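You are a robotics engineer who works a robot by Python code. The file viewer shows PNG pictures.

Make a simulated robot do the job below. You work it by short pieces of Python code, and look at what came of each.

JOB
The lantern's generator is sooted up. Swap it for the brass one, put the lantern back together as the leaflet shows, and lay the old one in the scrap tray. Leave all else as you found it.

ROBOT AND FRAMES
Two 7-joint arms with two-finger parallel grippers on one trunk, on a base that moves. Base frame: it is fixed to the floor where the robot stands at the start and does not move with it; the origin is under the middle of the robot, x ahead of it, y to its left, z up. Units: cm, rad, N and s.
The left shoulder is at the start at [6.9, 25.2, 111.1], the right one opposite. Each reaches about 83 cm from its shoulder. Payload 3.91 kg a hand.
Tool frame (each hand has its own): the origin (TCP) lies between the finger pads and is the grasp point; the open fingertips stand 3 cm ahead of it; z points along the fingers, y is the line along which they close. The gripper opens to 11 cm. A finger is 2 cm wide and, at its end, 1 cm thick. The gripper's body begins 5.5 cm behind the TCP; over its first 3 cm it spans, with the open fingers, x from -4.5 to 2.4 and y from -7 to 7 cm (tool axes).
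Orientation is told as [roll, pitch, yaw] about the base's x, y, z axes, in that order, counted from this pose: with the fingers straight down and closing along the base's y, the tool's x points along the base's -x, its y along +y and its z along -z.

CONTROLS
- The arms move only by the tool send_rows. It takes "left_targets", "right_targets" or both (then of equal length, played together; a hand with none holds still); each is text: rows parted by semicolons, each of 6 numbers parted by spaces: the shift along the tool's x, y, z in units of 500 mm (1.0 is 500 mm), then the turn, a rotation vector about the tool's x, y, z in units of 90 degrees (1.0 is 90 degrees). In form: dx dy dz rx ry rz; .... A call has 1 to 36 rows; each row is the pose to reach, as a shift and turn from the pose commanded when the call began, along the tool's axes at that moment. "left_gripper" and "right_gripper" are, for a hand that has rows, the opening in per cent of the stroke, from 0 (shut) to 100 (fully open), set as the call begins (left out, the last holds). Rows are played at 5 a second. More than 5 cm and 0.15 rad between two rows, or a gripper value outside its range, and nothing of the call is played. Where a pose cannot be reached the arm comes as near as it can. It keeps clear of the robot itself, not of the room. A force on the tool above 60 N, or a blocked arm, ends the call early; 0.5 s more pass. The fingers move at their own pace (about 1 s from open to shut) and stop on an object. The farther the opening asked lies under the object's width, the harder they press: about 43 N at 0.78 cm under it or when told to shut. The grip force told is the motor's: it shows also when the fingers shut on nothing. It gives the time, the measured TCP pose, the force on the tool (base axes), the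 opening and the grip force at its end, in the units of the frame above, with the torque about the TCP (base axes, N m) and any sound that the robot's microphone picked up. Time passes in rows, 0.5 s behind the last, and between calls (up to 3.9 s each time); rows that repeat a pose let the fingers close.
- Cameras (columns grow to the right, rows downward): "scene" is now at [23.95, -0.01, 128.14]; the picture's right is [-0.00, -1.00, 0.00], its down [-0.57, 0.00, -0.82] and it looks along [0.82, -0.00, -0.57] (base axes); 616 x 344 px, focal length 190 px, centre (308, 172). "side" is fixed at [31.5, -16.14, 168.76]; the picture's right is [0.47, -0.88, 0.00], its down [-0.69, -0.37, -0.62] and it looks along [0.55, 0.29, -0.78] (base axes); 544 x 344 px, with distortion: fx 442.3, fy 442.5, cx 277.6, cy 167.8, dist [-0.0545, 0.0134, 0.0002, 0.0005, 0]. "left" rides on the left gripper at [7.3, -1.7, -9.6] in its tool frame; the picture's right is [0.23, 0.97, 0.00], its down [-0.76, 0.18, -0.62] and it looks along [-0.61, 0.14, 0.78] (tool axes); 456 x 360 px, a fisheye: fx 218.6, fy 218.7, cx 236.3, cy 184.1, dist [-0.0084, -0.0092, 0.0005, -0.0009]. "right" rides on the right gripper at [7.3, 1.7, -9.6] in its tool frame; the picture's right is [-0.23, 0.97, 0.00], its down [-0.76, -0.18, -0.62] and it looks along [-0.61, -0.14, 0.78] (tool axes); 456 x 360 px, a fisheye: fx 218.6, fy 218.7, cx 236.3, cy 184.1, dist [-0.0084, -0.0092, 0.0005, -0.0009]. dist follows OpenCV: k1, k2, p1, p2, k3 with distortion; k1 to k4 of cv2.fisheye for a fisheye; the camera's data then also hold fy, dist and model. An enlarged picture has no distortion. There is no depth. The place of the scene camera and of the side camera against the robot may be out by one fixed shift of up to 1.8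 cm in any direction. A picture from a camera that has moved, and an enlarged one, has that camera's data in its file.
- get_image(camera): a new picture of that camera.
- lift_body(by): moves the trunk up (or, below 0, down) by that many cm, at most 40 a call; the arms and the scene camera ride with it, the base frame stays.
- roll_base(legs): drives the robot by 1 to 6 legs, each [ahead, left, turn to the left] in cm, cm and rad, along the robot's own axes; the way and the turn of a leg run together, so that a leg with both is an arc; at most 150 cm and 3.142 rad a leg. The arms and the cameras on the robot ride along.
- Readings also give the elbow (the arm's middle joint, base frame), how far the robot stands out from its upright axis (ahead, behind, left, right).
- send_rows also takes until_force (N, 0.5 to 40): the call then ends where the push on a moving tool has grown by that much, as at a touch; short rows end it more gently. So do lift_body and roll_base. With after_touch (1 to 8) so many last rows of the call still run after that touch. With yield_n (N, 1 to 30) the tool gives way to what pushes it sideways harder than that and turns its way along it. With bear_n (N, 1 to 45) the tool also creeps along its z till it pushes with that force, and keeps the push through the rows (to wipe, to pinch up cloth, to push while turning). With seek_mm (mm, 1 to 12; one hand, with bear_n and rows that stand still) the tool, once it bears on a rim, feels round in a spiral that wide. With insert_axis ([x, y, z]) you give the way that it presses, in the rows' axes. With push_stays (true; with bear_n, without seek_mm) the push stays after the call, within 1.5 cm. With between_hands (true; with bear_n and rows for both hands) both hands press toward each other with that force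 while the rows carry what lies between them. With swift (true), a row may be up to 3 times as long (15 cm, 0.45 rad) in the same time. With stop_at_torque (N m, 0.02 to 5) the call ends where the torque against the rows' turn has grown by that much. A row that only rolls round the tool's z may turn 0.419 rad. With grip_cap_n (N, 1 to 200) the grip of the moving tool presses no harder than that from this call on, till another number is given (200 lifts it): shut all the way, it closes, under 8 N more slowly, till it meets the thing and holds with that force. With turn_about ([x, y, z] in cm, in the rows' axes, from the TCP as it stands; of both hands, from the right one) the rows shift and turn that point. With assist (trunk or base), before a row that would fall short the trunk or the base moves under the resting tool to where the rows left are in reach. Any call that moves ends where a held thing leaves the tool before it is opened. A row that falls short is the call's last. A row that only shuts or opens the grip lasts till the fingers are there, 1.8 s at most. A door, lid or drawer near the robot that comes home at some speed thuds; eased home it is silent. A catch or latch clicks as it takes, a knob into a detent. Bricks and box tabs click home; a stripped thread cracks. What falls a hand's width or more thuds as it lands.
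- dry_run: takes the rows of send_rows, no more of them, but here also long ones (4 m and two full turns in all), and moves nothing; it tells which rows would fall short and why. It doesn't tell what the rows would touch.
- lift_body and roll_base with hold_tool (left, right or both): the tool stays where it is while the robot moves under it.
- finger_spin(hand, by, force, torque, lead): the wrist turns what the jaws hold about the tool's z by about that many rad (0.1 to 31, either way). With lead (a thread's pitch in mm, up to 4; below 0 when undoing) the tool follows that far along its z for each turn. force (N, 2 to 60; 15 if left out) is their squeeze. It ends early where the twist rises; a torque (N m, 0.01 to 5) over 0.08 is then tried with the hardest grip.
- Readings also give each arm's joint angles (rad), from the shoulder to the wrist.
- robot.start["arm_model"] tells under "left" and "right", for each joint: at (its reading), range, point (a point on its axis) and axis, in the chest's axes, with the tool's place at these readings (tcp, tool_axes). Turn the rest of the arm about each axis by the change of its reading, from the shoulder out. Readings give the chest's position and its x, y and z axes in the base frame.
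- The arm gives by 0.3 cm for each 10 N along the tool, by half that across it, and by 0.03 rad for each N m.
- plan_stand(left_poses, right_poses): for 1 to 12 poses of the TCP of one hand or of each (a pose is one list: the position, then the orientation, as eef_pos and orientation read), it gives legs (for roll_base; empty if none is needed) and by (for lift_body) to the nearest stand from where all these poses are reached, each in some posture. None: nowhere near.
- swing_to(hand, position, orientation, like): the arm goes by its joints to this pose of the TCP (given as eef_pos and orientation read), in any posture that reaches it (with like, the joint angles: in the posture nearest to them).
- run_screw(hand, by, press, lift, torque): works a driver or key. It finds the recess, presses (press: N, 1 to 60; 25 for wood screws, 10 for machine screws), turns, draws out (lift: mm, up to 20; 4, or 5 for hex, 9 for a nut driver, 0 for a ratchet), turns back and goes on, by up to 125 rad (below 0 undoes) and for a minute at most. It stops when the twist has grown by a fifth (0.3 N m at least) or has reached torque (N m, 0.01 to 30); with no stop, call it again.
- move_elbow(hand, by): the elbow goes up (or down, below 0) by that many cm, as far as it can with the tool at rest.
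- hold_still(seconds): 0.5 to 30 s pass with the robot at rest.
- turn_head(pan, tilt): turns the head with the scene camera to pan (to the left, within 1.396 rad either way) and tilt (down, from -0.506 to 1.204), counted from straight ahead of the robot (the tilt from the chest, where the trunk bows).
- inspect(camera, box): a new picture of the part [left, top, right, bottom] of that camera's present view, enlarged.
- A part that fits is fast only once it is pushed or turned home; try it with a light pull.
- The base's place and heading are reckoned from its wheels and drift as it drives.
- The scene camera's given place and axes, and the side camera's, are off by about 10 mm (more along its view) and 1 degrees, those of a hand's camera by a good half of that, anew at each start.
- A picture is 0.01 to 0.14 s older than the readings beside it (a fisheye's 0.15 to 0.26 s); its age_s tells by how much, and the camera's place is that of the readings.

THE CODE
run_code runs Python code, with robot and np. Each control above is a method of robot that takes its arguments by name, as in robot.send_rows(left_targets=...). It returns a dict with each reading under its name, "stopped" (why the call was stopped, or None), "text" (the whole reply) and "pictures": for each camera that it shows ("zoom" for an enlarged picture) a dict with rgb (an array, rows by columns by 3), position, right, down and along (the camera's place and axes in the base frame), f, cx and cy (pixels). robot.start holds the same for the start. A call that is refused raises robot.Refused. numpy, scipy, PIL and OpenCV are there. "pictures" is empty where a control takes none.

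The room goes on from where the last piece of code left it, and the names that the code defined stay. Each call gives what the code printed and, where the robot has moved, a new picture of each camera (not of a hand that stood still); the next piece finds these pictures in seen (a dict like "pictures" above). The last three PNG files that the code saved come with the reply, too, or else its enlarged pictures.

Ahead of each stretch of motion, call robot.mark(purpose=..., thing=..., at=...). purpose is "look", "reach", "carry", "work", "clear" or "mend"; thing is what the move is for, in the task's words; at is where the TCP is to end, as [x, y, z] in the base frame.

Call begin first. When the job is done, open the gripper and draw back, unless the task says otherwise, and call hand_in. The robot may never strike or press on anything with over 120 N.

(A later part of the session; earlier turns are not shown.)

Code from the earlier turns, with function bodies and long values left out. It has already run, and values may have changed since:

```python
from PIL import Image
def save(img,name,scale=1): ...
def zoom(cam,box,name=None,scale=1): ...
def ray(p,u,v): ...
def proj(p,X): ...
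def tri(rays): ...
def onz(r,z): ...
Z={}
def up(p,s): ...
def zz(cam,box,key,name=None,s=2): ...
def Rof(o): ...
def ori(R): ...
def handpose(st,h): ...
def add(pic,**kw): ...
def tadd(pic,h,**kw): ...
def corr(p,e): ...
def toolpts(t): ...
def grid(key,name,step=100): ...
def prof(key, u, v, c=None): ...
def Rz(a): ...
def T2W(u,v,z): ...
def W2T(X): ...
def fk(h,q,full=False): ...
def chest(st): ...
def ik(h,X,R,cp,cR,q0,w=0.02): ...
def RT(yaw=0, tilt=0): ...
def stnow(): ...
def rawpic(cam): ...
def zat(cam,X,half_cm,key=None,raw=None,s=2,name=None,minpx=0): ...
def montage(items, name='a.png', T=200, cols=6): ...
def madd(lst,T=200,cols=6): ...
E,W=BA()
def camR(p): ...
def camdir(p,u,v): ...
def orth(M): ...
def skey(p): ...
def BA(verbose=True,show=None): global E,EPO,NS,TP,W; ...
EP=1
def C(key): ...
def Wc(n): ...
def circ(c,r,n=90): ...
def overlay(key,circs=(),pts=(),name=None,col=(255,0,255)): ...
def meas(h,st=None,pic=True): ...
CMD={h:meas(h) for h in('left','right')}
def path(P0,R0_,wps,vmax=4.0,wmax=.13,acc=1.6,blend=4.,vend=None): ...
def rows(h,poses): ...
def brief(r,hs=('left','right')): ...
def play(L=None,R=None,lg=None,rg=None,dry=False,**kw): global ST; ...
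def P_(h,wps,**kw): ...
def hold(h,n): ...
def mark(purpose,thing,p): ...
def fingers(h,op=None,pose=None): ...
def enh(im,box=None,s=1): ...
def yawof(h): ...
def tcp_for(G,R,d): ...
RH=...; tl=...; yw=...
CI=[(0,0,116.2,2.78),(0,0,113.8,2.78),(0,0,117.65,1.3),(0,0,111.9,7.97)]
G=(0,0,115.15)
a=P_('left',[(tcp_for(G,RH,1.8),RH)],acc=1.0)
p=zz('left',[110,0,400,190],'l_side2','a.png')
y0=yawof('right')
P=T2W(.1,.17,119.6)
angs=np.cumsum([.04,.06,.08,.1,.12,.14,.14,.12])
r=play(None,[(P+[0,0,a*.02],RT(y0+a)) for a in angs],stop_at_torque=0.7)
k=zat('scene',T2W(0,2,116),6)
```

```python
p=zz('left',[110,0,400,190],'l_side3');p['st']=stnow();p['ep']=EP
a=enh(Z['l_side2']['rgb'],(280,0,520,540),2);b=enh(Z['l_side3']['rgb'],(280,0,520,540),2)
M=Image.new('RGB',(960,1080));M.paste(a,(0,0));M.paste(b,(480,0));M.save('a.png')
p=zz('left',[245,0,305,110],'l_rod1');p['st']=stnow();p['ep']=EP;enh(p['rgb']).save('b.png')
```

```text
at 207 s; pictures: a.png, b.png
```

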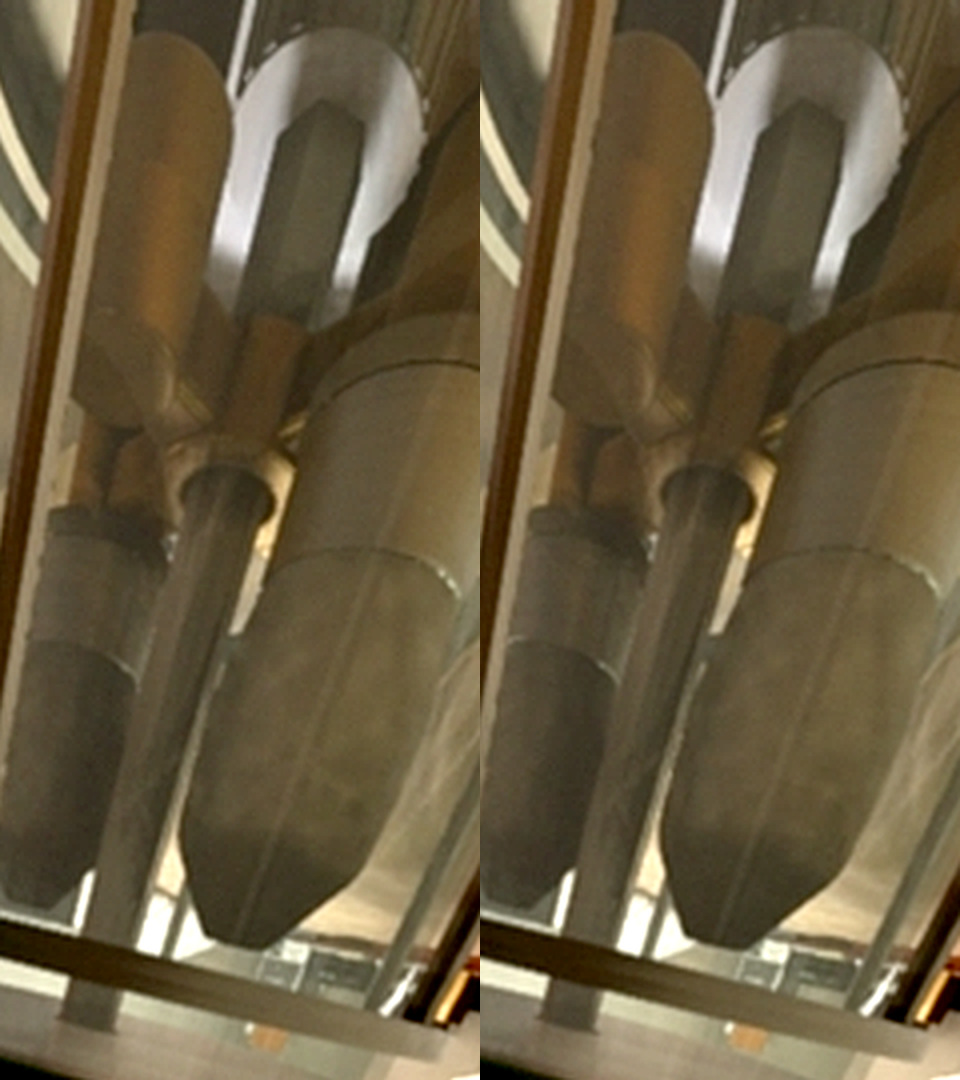

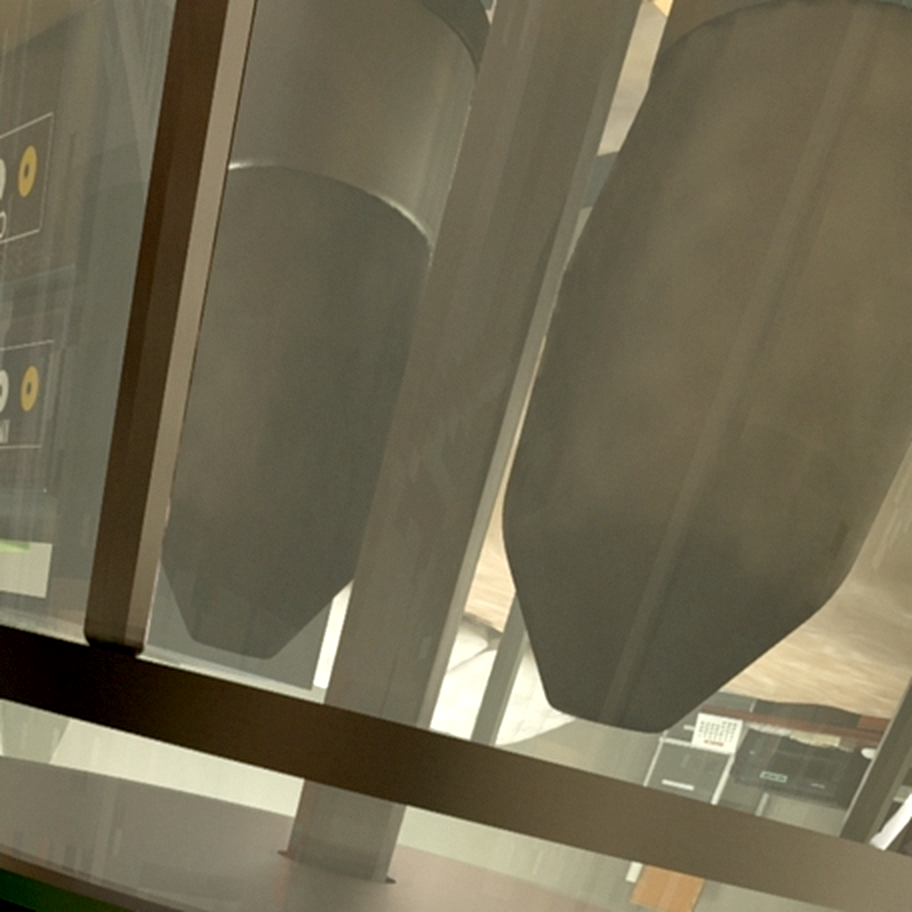

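```python
y0=yawof('right');P=CMD['right'][0]
angs=np.cumsum([.15,.3,.38,.38,.38,.38,.35,.2])
r=play(None,[(P+[0,0,a*.02],RT(y0+a)) for a in angs],stop_at_torque=0.7)
# let go, rise a little clear of the left fingers while winding back
y0=yawof('right');P=CMD['right'][0]
angs=np.cumsum([0,0,.15,.3,.4,.4,.4,.4,.4,.3,.15])
r=play(None,[(P+[0,0,min(.25,.1*(i+1))],RT(y0-a)) for i,a in enumerate(angs)],rg=31)
r=robot.finger_spin(hand='right',by=-31,force=15,torque=0.3,lead=-1.25);ST=dict(r);brief(r)
CMD['right']=meas('right');print(W2T(CMD['right'][0]))
k=zat('scene',T2W(0,0,118),4.5);overlay(k,CI,fingers('right'),'b.png')
p=zz('left',[110,0,400,190],'l_side4');p['st']=stnow();p['ep']=EP
b=enh(Z['l_side4']['rgb'],(280,0,520,540),2);M.paste(b,(480,0));M.save('a.png')
```

```text
t 208.7 stopped: None
right T [ -0.09  -0.02 119.64] ori [0.    0.002 0.638] err [-0.19 -0.19 -0.03] F [-2.9  0.4  0.2] M [ 0.06 -0.04 -0.01] open 2.26 grip 43.3 q [1.915, 0.072, -1.4, 1.326, -1.44, 1.791, -2.492]
  > right joints allow a turn about the tool's z of: [5.585, -0.524]
t 211.5 stopped: None
right T [  0.15   0.21 119.95] ori [-0.005  0.001 -2.262] err [0.05 0.04 0.03] F [0.5 0.1 0.2] M [-0.01  0.04  0.04] open 3.47 grip 0.1 q [2.101, 0.077, -1.667, 1.316, -1.199, 1.6, 0.353]
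  > right joints allow a turn about the tool's z of: [2.967, -3.316]
t 285.8 stopped: None
left T [ -0.92   1.58 115.69] ori [-0.003 -1.404 -0.99 ] err [0.04 0.09 0.23] F [-0.2  0.8 -0.5] M [ 0.01 -0.01  0.01] open 5.13 grip 29.0 q [1.272, 0.873, -1.251, 2.222, -2.588, 0.417, -2.384]
right T [  0.    -0.   120.26] ori [ 0.009 -0.002  0.706] err [-0.1  -0.17  0.34] F [ 0.2  0.1 -1. ] M [0.01 0.   0.01] open 3.81 grip 0.0 q [1.925, 0.072, -1.393, 1.316, -1.428, 1.794, -2.564]
  > fingers rolled: -18.675
  > strokes: 7
[  0.069   0.03  120.257]
at 286 s; pictures: scene, right, side, b.png, a.png
```

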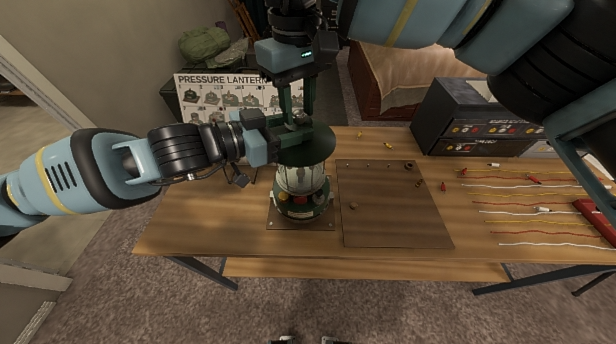

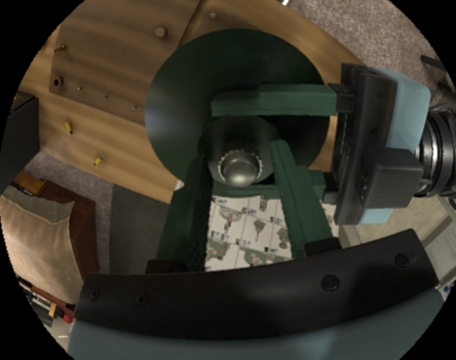

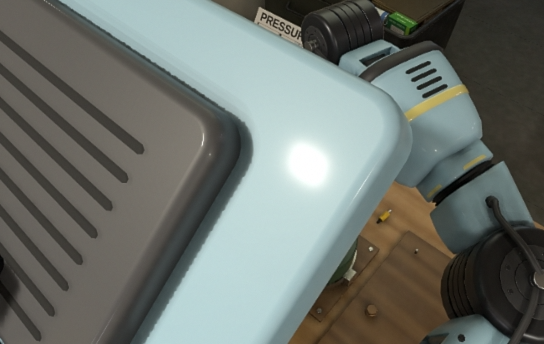

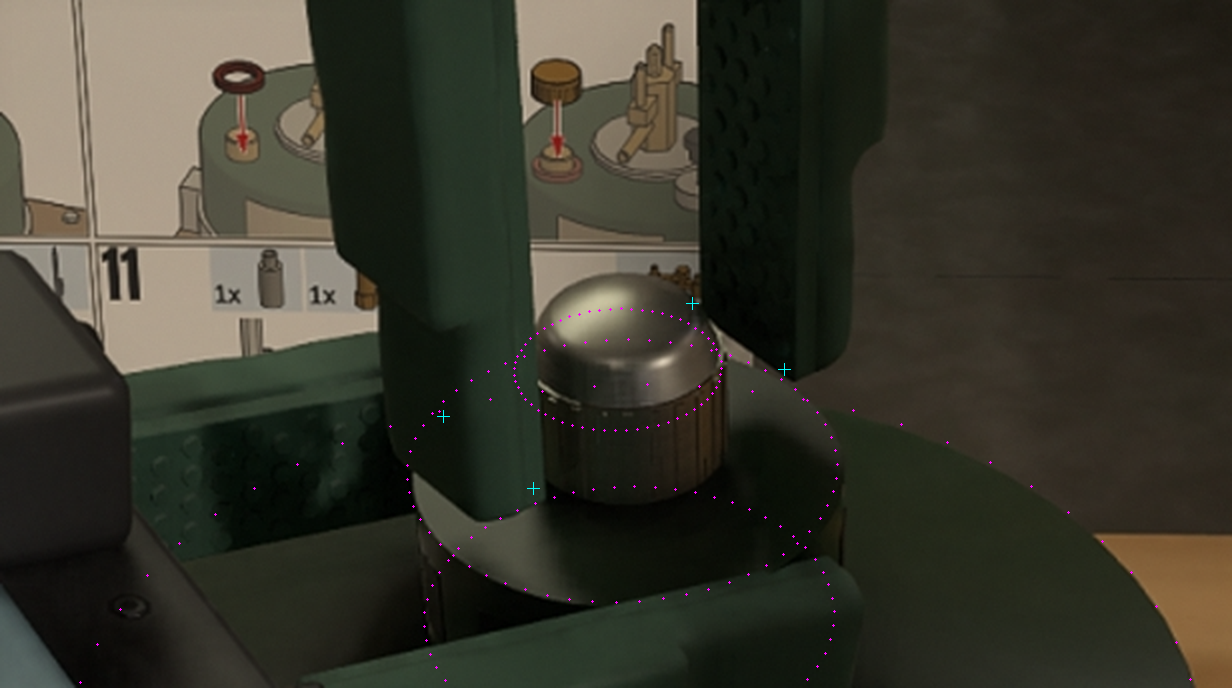

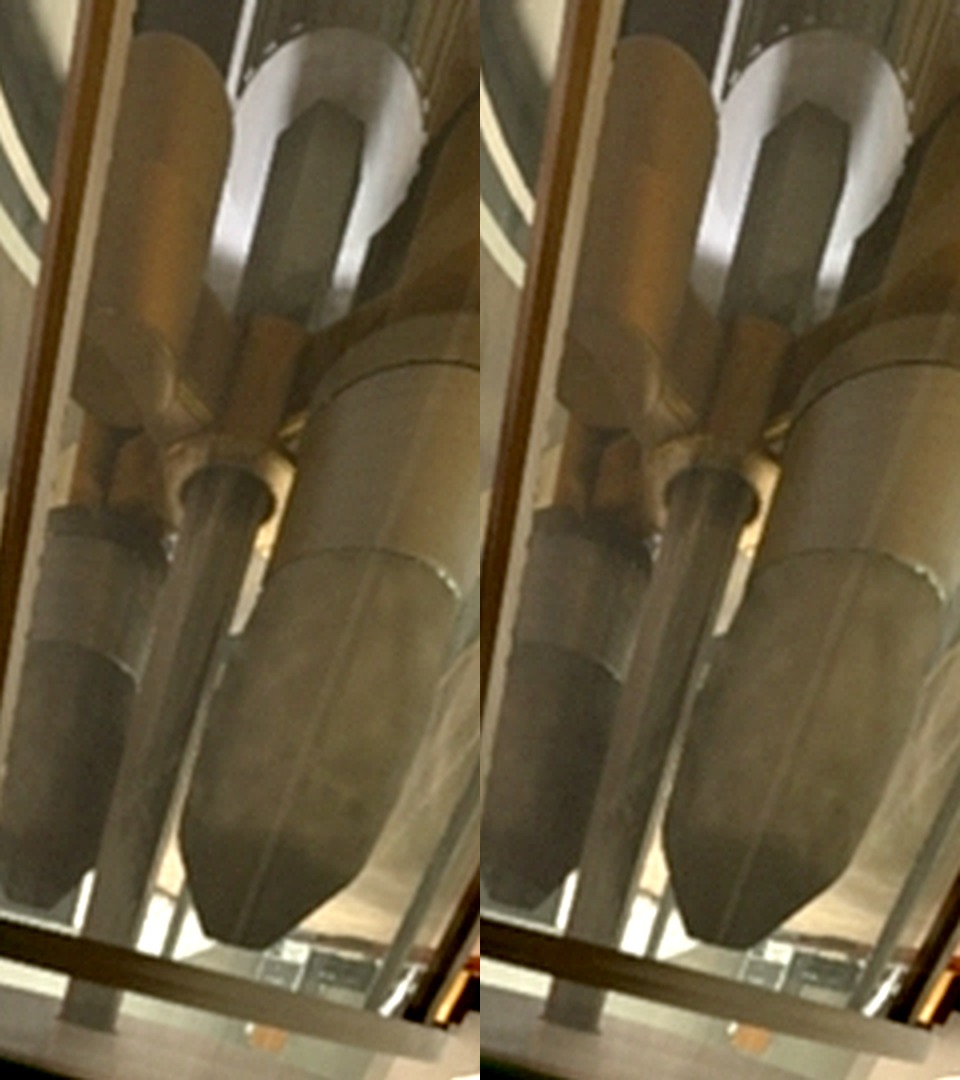

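```python
r=robot.finger_spin(hand='right',by=-31,force=15,torque=0.3,lead=-1.0);ST=dict(r);brief(r)
CMD['right']=meas('right');print(W2T(CMD['right'][0]))
k=zat('scene',T2W(0,0,118),4.5);overlay(k,CI,fingers('right'),'b.png')
```

```text
t 315.0 stopped: it has come off its thread and is still held
left T [ -0.92   1.58 115.69] ori [-0.003 -1.404 -0.992] err [0.04 0.09 0.23] F [ 0.6 -0.7  0.2] M [ 0.   -0.01  0.01] open 5.13 grip 28.6 q [1.276, 0.873, -1.25, 2.225, -2.587, 0.421, -2.382]
right T [  0.12   0.11 120.75] ori [0.008 0.007 0.699] err [0.05 0.08 0.49] F [ 0.4  0.8 -0.7] M [ 0.03 -0.02  0.01] open 2.39 grip 12.9 q [1.943, 0.063, -1.391, 1.299, -1.414, 1.808, -2.566]
  > fingers rolled: -6.283
  > strokes: 3
  > stopped: it has come off its thread and is still held
[  0.182   0.177 120.809]
at 315 s; pictures: scene, right, side, b.png
```

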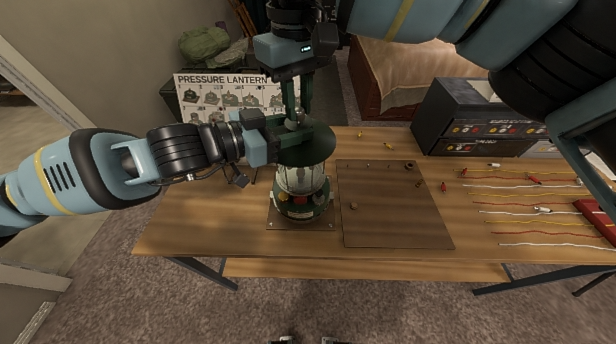

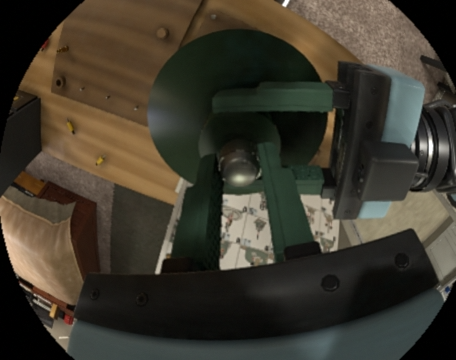

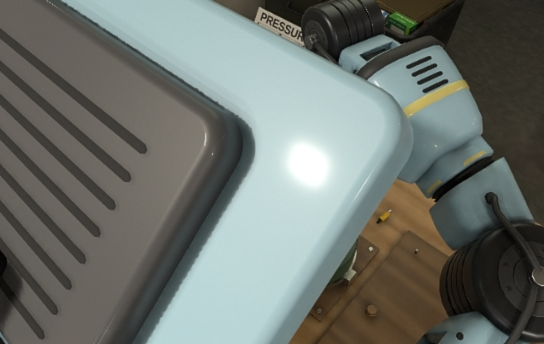

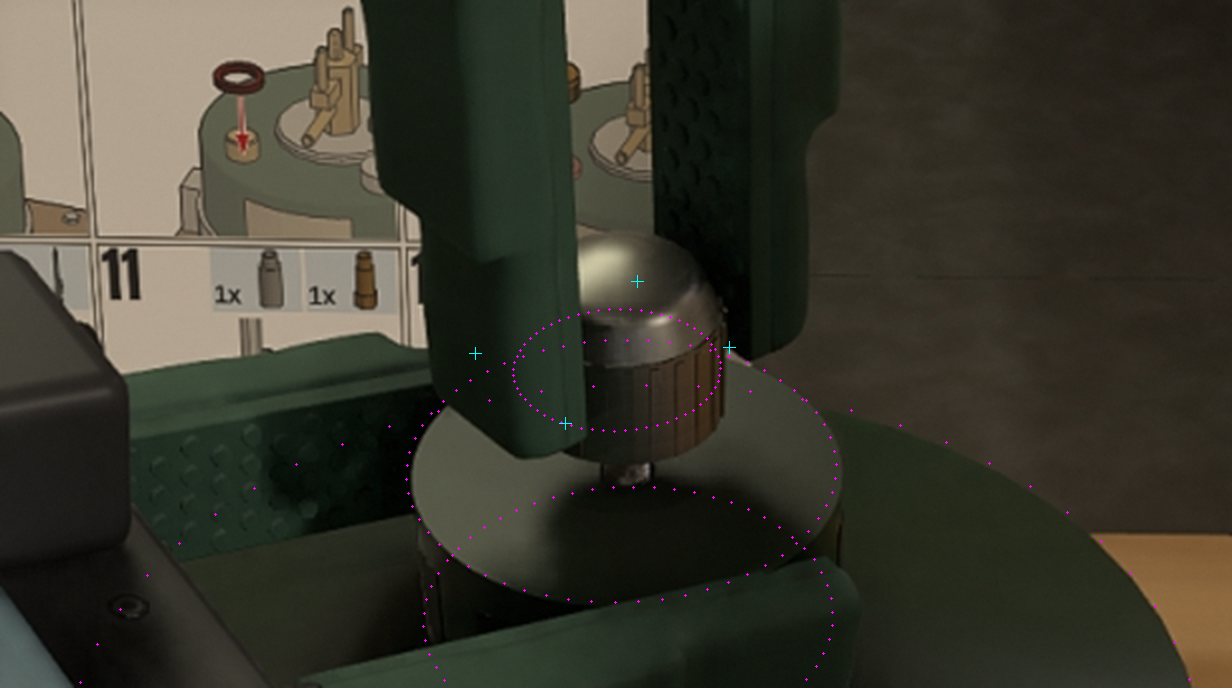

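```python
p0=W2T(CMD['right'][0]);NUT=(-10,-15.5)
R_=P_('right',[((p0[0],p0[1],125),RT(.7),1.5),((-7,-15.5,122),RT(0.2),6),((NUT[0],NUT[1],110),RT(0),5),((NUT[0],NUT[1],90.6),RT(0))])
L_=hold('left',3)+P_('left',[(tcp_for((0,0,115.8),RH,7.5),RT(-1.0,1.35),3),((-4,11,123),RT(-.5,.7),5),((-1,3,125),RT(0,0),3),((0,0,122),RT(0))],vmax=3.2,wmax=.11)
print(len(R_),len(L_));play(L_,R_,dry=True)
for i in range(0,max(len(L_),len(R_)),2): print(i,W2T(L_[min(i,len(L_)-1)][0]).round(1),W2T(R_[min(i,len(R_)-1)][0]).round(1))
```

```text
16 23
23 every row is in reach
0 [ -1.    1.5 115.5] [  0.2   0.2 121.9]
2 [ -1.    1.5 115.5] [ -1.2  -2.8 124.4]
4 [ -2.9   4.5 116.5] [ -4.3  -9.7 123.1]
6 [ -4.    7.1 118.2] [ -7.1 -14.6 120.1]
8 [ -4.    8.4 119.8] [ -9.1 -15.5 113.4]
10 [ -4.    9.7 121.4] [-10.  -15.5 105.8]
12 [ -3.9  10.4 122.8] [-10.  -15.5  98.1]
14 [ -3.2   9.  123.5] [-10.  -15.5  91.7]
16 [ -2.5   6.9 124. ] [-10.  -15.5  90.6]
18 [ -1.7   4.9 124.5] [-10.  -15.5  90.6]
20 [ -0.8   2.5 124.4] [-10.  -15.5  90.6]
22 [  0.   0. 122.] [-10.  -15.5  90.6]
at 315 s; pictures: scene, side
```

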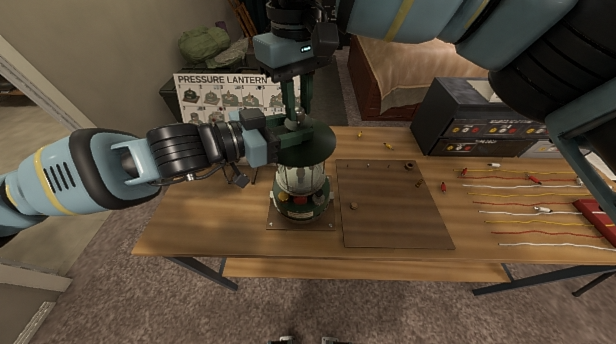

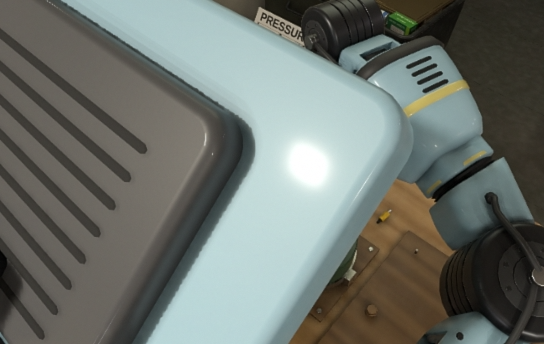

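```python
mark('carry',"lantern's top nut (park it on the board)",(NUT[0],NUT[1],89.9))
r=play(L_,R_,lg=70)
r=play(None,P_('right',[((NUT[0],NUT[1],89.4),)],vmax=.25),until_force=2.5)
k=zat('scene',T2W(*NUT,88),4);overlay(k,[(*NUT,86.37,1.28)],fingers('right'),'a.png')
k=zat('left',T2W(0,0,116),5);overlay(k,CI,fingers('left'),'b.png')
k=zat('scene',T2W(0,0,118),5);overlay(k,CI,fingers('left'),'c.png')
```

```text
t 320.0 stopped: None
left T [  0.09   0.06 122.3 ] ori [-0.003  0.     0.006] err [0.09 0.06 0.3 ] F [-0.6 -0.1  1. ] M [0.   0.   0.03] open 7.67 grip 0.1 q [2.056, 0.257, -1.529, 1.454, -1.274, 1.721, -1.911]
right T [-10.02 -15.64  90.67] ori [-0.002 -0.    -0.001] err [-0.02 -0.14  0.07] F [ 1.1  0.4 -1. ] M [-0.02  0.03 -0.02] open 2.34 grip 41.9 q [1.564, 0.585, -1.873, 2.009, -1.881, 1.283, -1.646]
  > left joints allow a turn about the tool's z of: [1.047, -5.411]
  > right joints allow a turn about the tool's z of: [5.061, -1.396]
t 321.1 stopped: stopped in row 3 (right hand): the force on the tool changed by as much as was asked; the commanded pose now lies on the row's line, as far along as the tool got
right T [-10.13 -15.64  90.3 ] ori [-0.002 -0.    -0.001] err [-0.13 -0.14  0.9 ] F [-1.   0.6 -0.7] M [ 0.02  0.   -0.01] open 2.34 grip 41.7 q [1.56, 0.585, -1.874, 2.005, -1.885, 1.279, -1.648]
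  > right joints allow a turn about the tool's z of: [5.061, -1.396]
  > stopped in row 3 (right hand): the force on the tool changed by as much as was asked; the commanded pose now lies on the row's line, as far along as the tool got
at 321 s; pictures: scene, right, left, side, a.png, b.png, c.png
```

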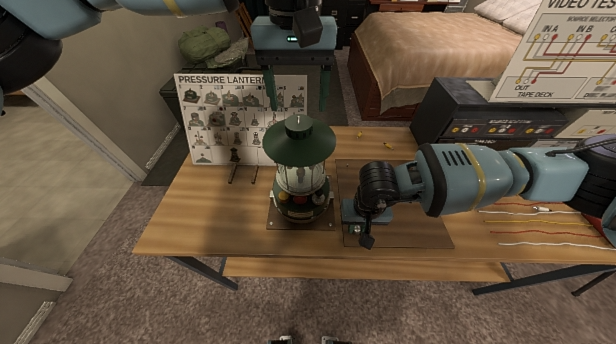

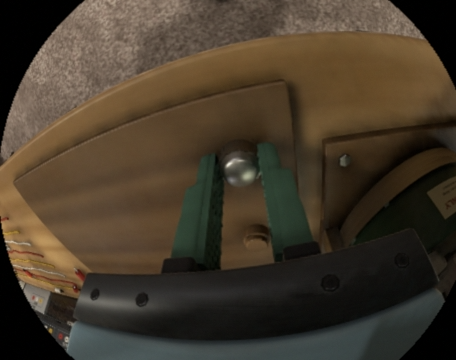

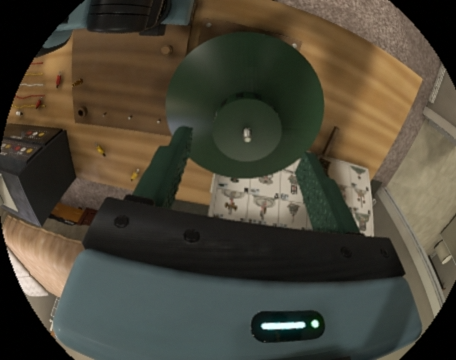

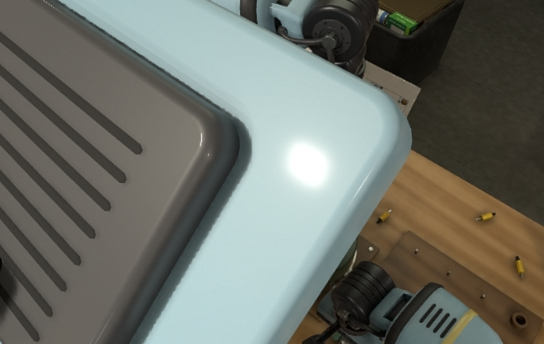

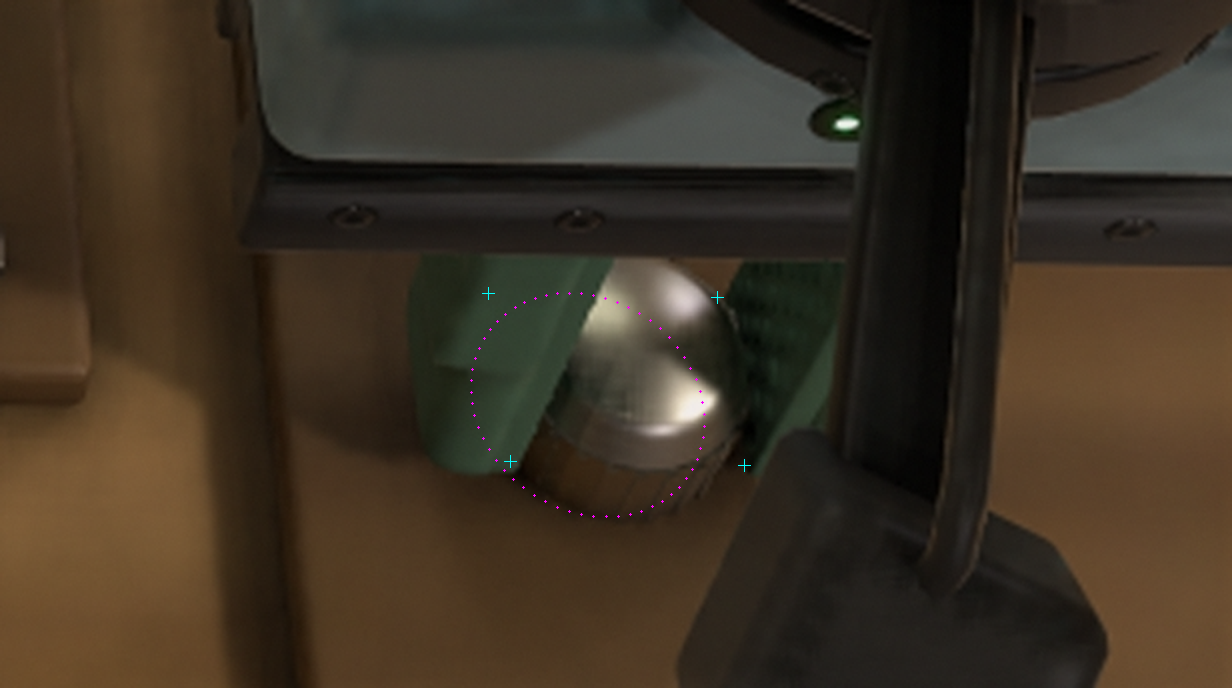

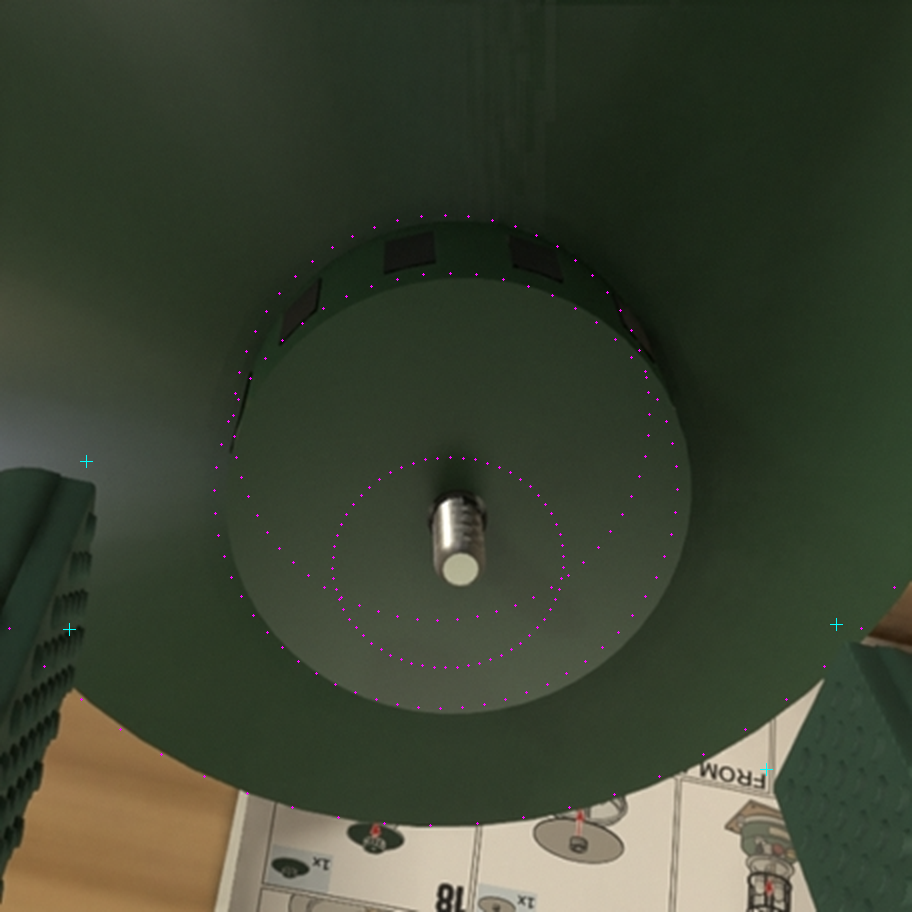

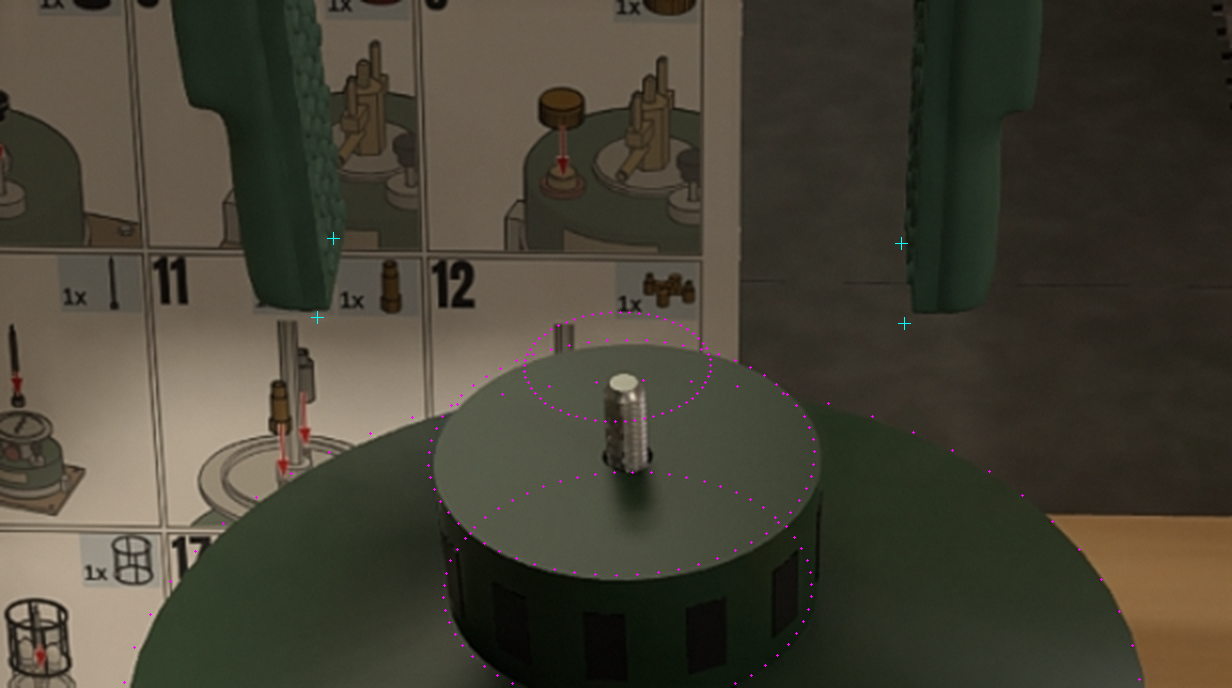

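```python
montage([('right',n) for n in ['bolt2','bc3','bc4','labTR','labBR','boss']]+[('left',n) for n in ['bolt3','pin1','pin2','pin3','bc1','bc2','gen','boss']]+[('scene',n) for n in ['bolt2','bolt3','bc1','bc3']])
```

```text
at 321 s; pictures: a.png
```

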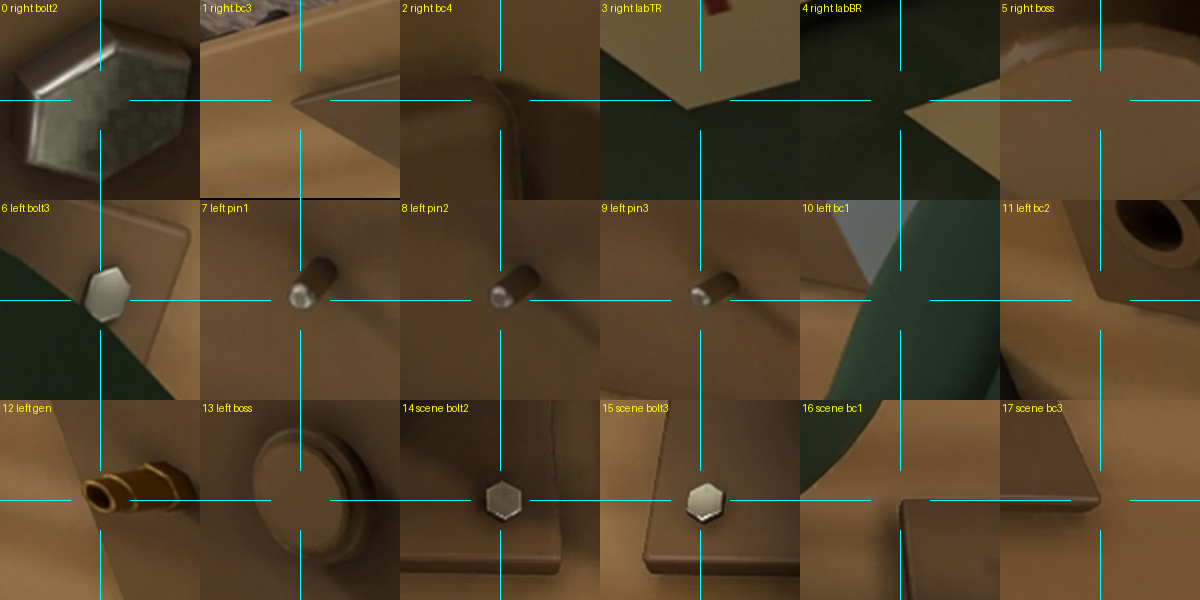

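```python
madd([(110,112),(291,103),(687,110),(904,112),(107,294),(301,296),(500,297),(700,297),(1099,297),(98,496),(503,501),(705,501),(901,501),(1101,501)])
BA(verbose=False,show=['bolt1','bolt2','bolt3','bc3','gen']);print(E)
k=zat('right',T2W(*NUT,87.5),2.5);print(NS.get(skey(Z[k])));overlay(k,[(-10.1,-15.7,86.37,1.25),(-10.1,-15.7,86.37+1.45,1.28)],fingers('right'),'a.png')
print(robot.hold_still.__doc__)
```

```text
bc3 [ 48.744 -38.004  86.497] [0.129 0.137 0.173]
bolt1 [ 78.679 -10.79   87.18 ] [0.168 0.117 0.167]
bolt2 [61.988 -6.852 87.184] [0.126 0.089 0.166]
bolt3 [65.948  9.869 87.186] [0.141 0.093 0.167]
gen [ 69.306 -39.321  90.021] [0.165 0.156 0.182]
out ('z48', 'labTR', np.int64(392), np.int64(512)) [ 3.006  0.955 -0.359]
{'scene': array([-0.83 , -0.741,  1.845,  0.014, -0.009, -0.012]), 'side': array([-1.186, -0.894,  0.687, -0.006, -0.007, -0.   ]), 'left': array([-0.664,  0.263, -0.345,  0.001, -0.008,  0.002]), 'right': array([-0.284, -0.721,  0.991, -0.006,  0.002,  0.008])}
[-0.055 -0.019 -0.019 -0.002  0.002 -0.001]
None
at 321 s; pictures: a.png
```

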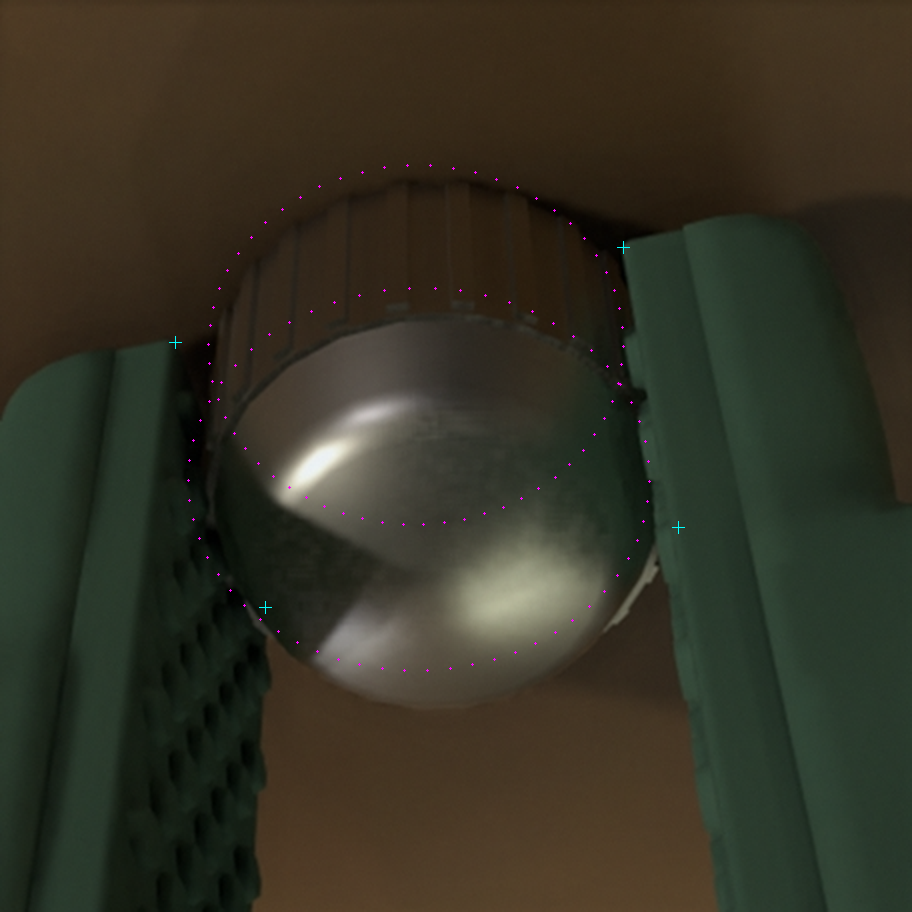

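```python
NUTP=(CMD['right'][0].copy(),CMD['right'][1].copy());print(W2T(NUTP[0]))
CMD['left']=meas('left');print(W2T(CMD['left'][0]))
p0=W2T(CMD['right'][0])
mark('reach',"lantern's hood",(.1,.12,117.55))
R_=hold('right',3)+P_('right',[((p0[0],p0[1],97),RT(0),3),((-7,-20,112),RT(0),5),((-4,-20,122),RT(0))])
L_=P_('left',[((.1,.12,117.55),RT(0))],vmax=1.5,acc=.6)
r=play(L_,R_,rg=40)
r=play(hold('left',4),None,lg=0,grip_cap_n=30)
HOODP=(CMD['left'][0].copy(),CMD['left'][1].copy())
k=zat('left',T2W(0,0,116),5);overlay(k,[(0,0,116.34,2.78)],fingers('left'),'b.png');HOODK=k
```

```text
[-10.097 -15.595  90.319]
[  0.074   0.071 122.156]
t 324.2 stopped: None
left T [  0.17   0.09 117.68] ori [-0.005 -0.002  0.004] err [ 0.07 -0.03  0.13] F [-0.   0.2 -0.5] M [ 0.01  0.02 -0.02] open 7.67 grip 0.1 q [1.984, 0.278, -1.564, 1.52, -1.335, 1.651, -1.885]
right T [ -4.07 -19.99 122.  ] ori [ 0.003  0.001 -0.001] err [-0.07  0.01  0.  ] F [ 0.2 -0.1 -1. ] M [-0.01 -0.02 -0.02] open 4.37 grip 0.1 q [2.065, 0.675, -1.508, 1.829, -1.248, 1.759, -1.946]
  > left joints allow a turn about the tool's z of: [1.047, -5.411]
  > right joints allow a turn about the tool's z of: [5.411, -1.047]
t 326.0 stopped: None
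left T [  0.18   0.04 117.69] ori [ 0.005 -0.005  0.004] err [ 0.08 -0.08  0.14] F [-0.5  0.4 -0.3] M [ 0.    0.   -0.01] open 5.47 grip 26.5 q [1.986, 0.272, -1.566, 1.517, -1.337, 1.658, -1.885]
  > left joints allow a turn about the tool's z of: [1.047, -5.411]
at 326 s; pictures: scene, right, left, side, b.png
```

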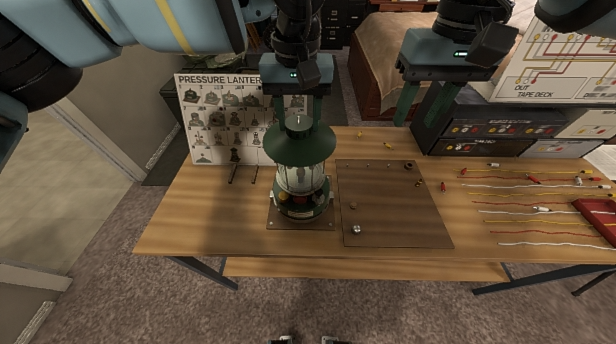

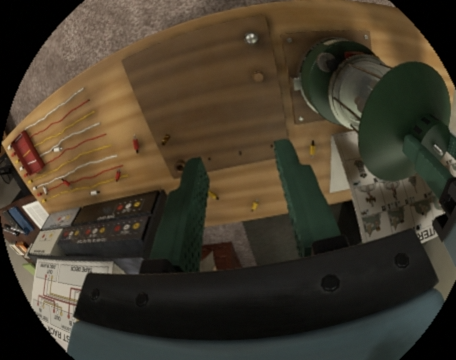

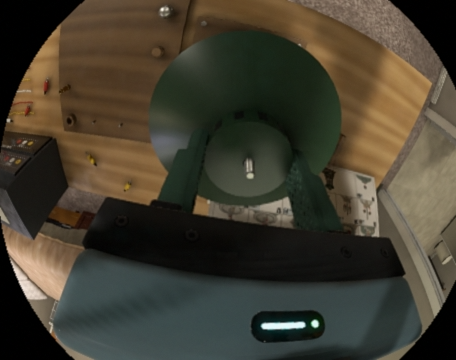

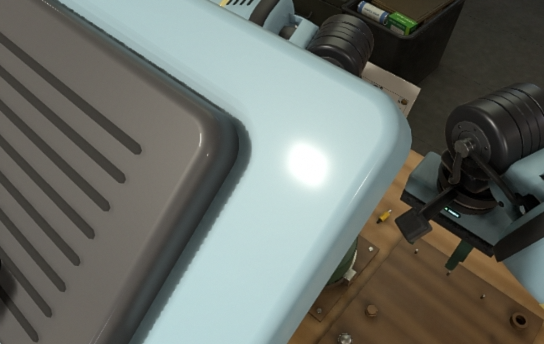

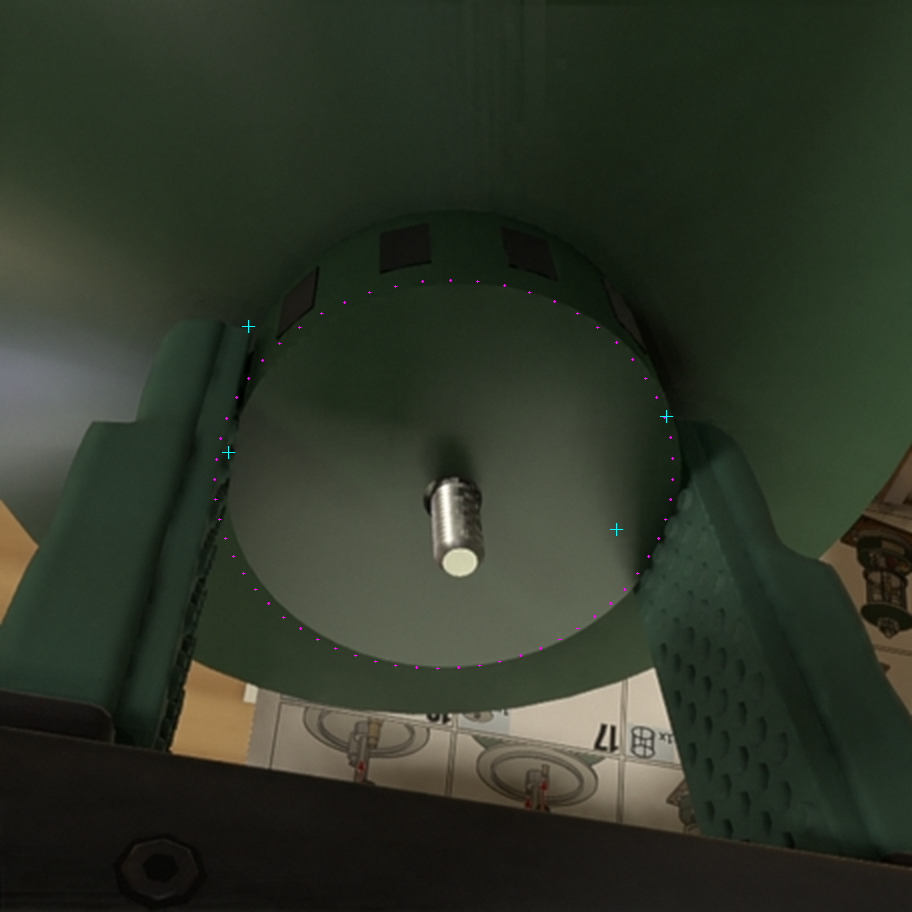

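```python
HOOD=(-5.5,35)
mark('carry',"lantern's hood (park it on the table)",(*HOOD,91.5))
r=play(P_('left',[((.1,.12,120.0),RT(0))],vmax=.5,acc=.3),None,until_force=20)
k=zat('scene',T2W(0,0,114),9);overlay(k,[],[],'a.png')
```

```text
t 327.8 stopped: None
left T [  0.1    0.11 120.1 ] ori [ 0.005 -0.005  0.004] err [-0.   -0.01  0.1 ] F [ 0.1  0.3 -1. ] M [ 0.   -0.02  0.01] open 5.47 grip 26.5 q [2.019, 0.264, -1.541, 1.485, -1.309, 1.698, -1.899]
  > left joints allow a turn about the tool's z of: [1.047, -5.411]
at 328 s; pictures: scene, left, side, a.png
```

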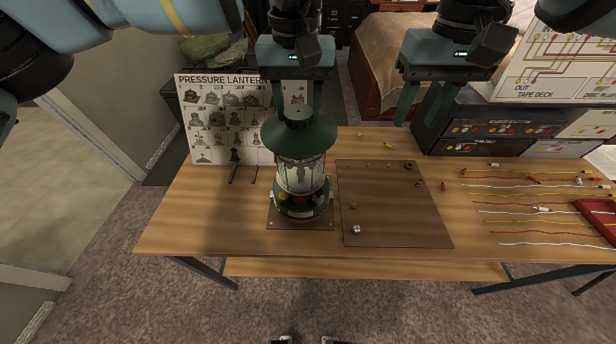

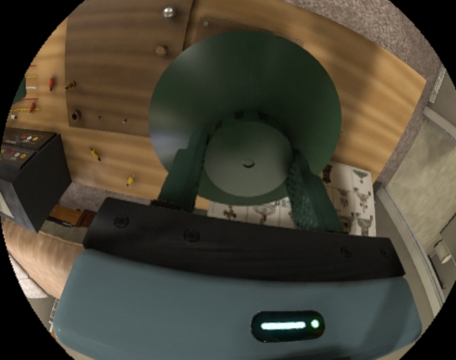

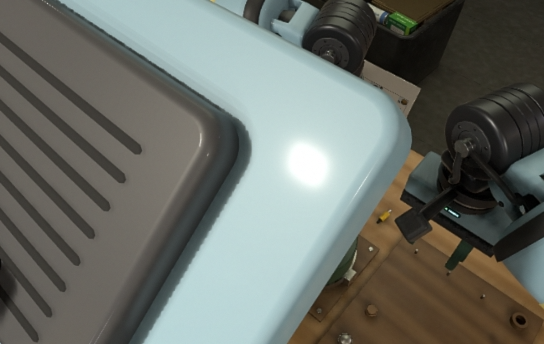

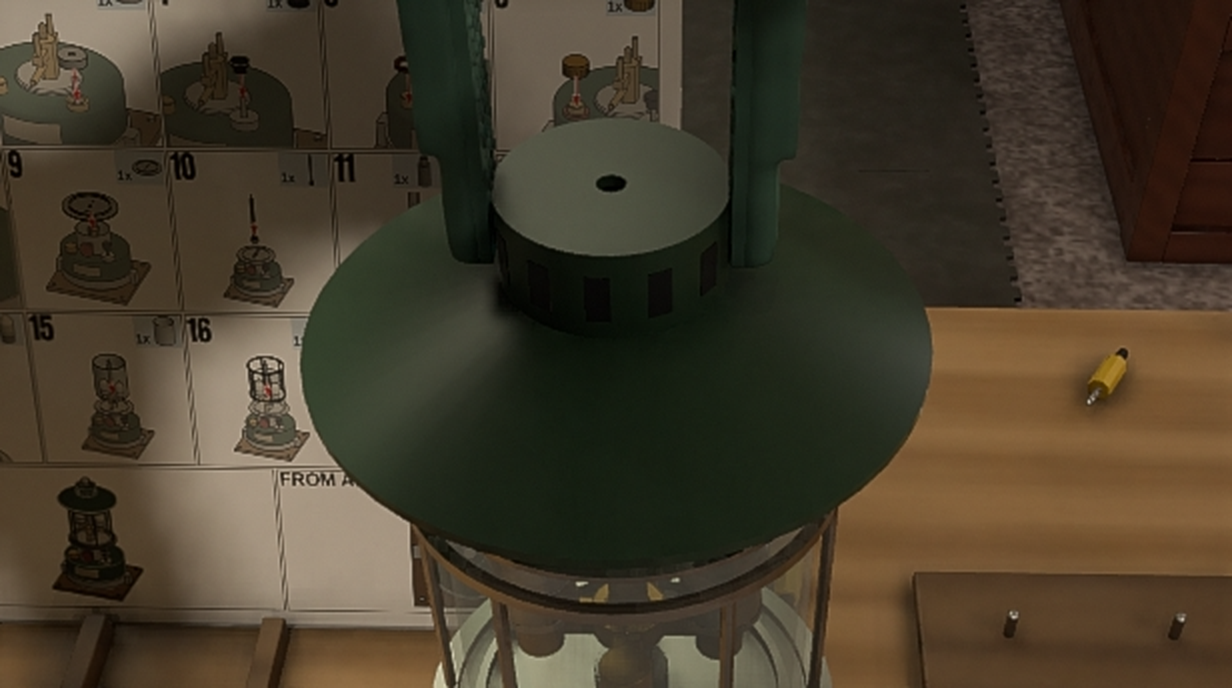

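```python
L_=P_('left',[((.1,.12,127),RT(0),1.5),((-4,25,125),RT(0),8),((*HOOD,105),RT(0),6),((*HOOD,92.6),RT(0))])
R_=hold('right',7)+P_('right',[((0,-3,124),RT(0),3),((0.1,0.2,122),RT(0))],vmax=3)
print(len(L_),len(R_))
r=play(L_,R_)
r=play(P_('left',[((*HOOD,90.8),)],vmax=.3),None,until_force=3.5)
k=zat('scene',T2W(0,0,113),7);overlay(k,[],fingers('right'),'a.png');print(k)
k=zat('right',T2W(0,0,113),6.5);overlay(k,[],fingers('right'),'b.png');print(k)
k=zat('scene',T2W(*HOOD,87),10);overlay(k,[(*HOOD,86.2,7.97)],fingers('left'),'c.png');print(k)
```

```text
19 16
t 332.1 stopped: None
left T [-5.41 34.95 92.73] ori [ 0.005 -0.005  0.004] err [ 0.09 -0.05  0.13] F [ 0.7 -0.8 -0.5] M [0.01 0.   0.01] open 5.47 grip 27.1 q [1.604, 1.182, -1.822, 1.871, -1.742, 1.23, -2.414]
right T [  0.02   0.14 122.22] ori [ 0.003  0.001 -0.001] err [-0.08 -0.06  0.22] F [-0.4 -0.1  0.2] M [ 0.01 -0.01  0.02] open 4.37 grip 0.1 q [2.059, 0.066, -1.534, 1.283, -1.276, 1.714, -1.894]
  > left joints allow a turn about the tool's z of: [0.524, -5.411]
  > right joints allow a turn about the tool's z of: [5.236, -1.047]
t 333.5 stopped: stopped in row 5 (left hand): the force on the tool changed by as much as was asked; the commanded pose now lies on the row's line, as far along as the tool got
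left T [-5.34 34.96 92.03] ori [ 0.005 -0.005  0.004] err [ 0.16 -0.04  1.23] F [ 0.2  0.  -0.8] M [-0.04  0.03  0.  ] open 5.47 grip 26.8 q [1.587, 1.173, -1.826, 1.857, -1.751, 1.215, -2.416]
  > left joints allow a turn about the tool's z of: [0.524, -5.411]
  > stopped in row 5 (left hand): the force on the tool changed by as much as was asked; the commanded pose now lies on the row's line, as far along as the tool got
z120
z121
z122
at 333 s; pictures: scene, right, left, side, a.png, b.png, c.png
```

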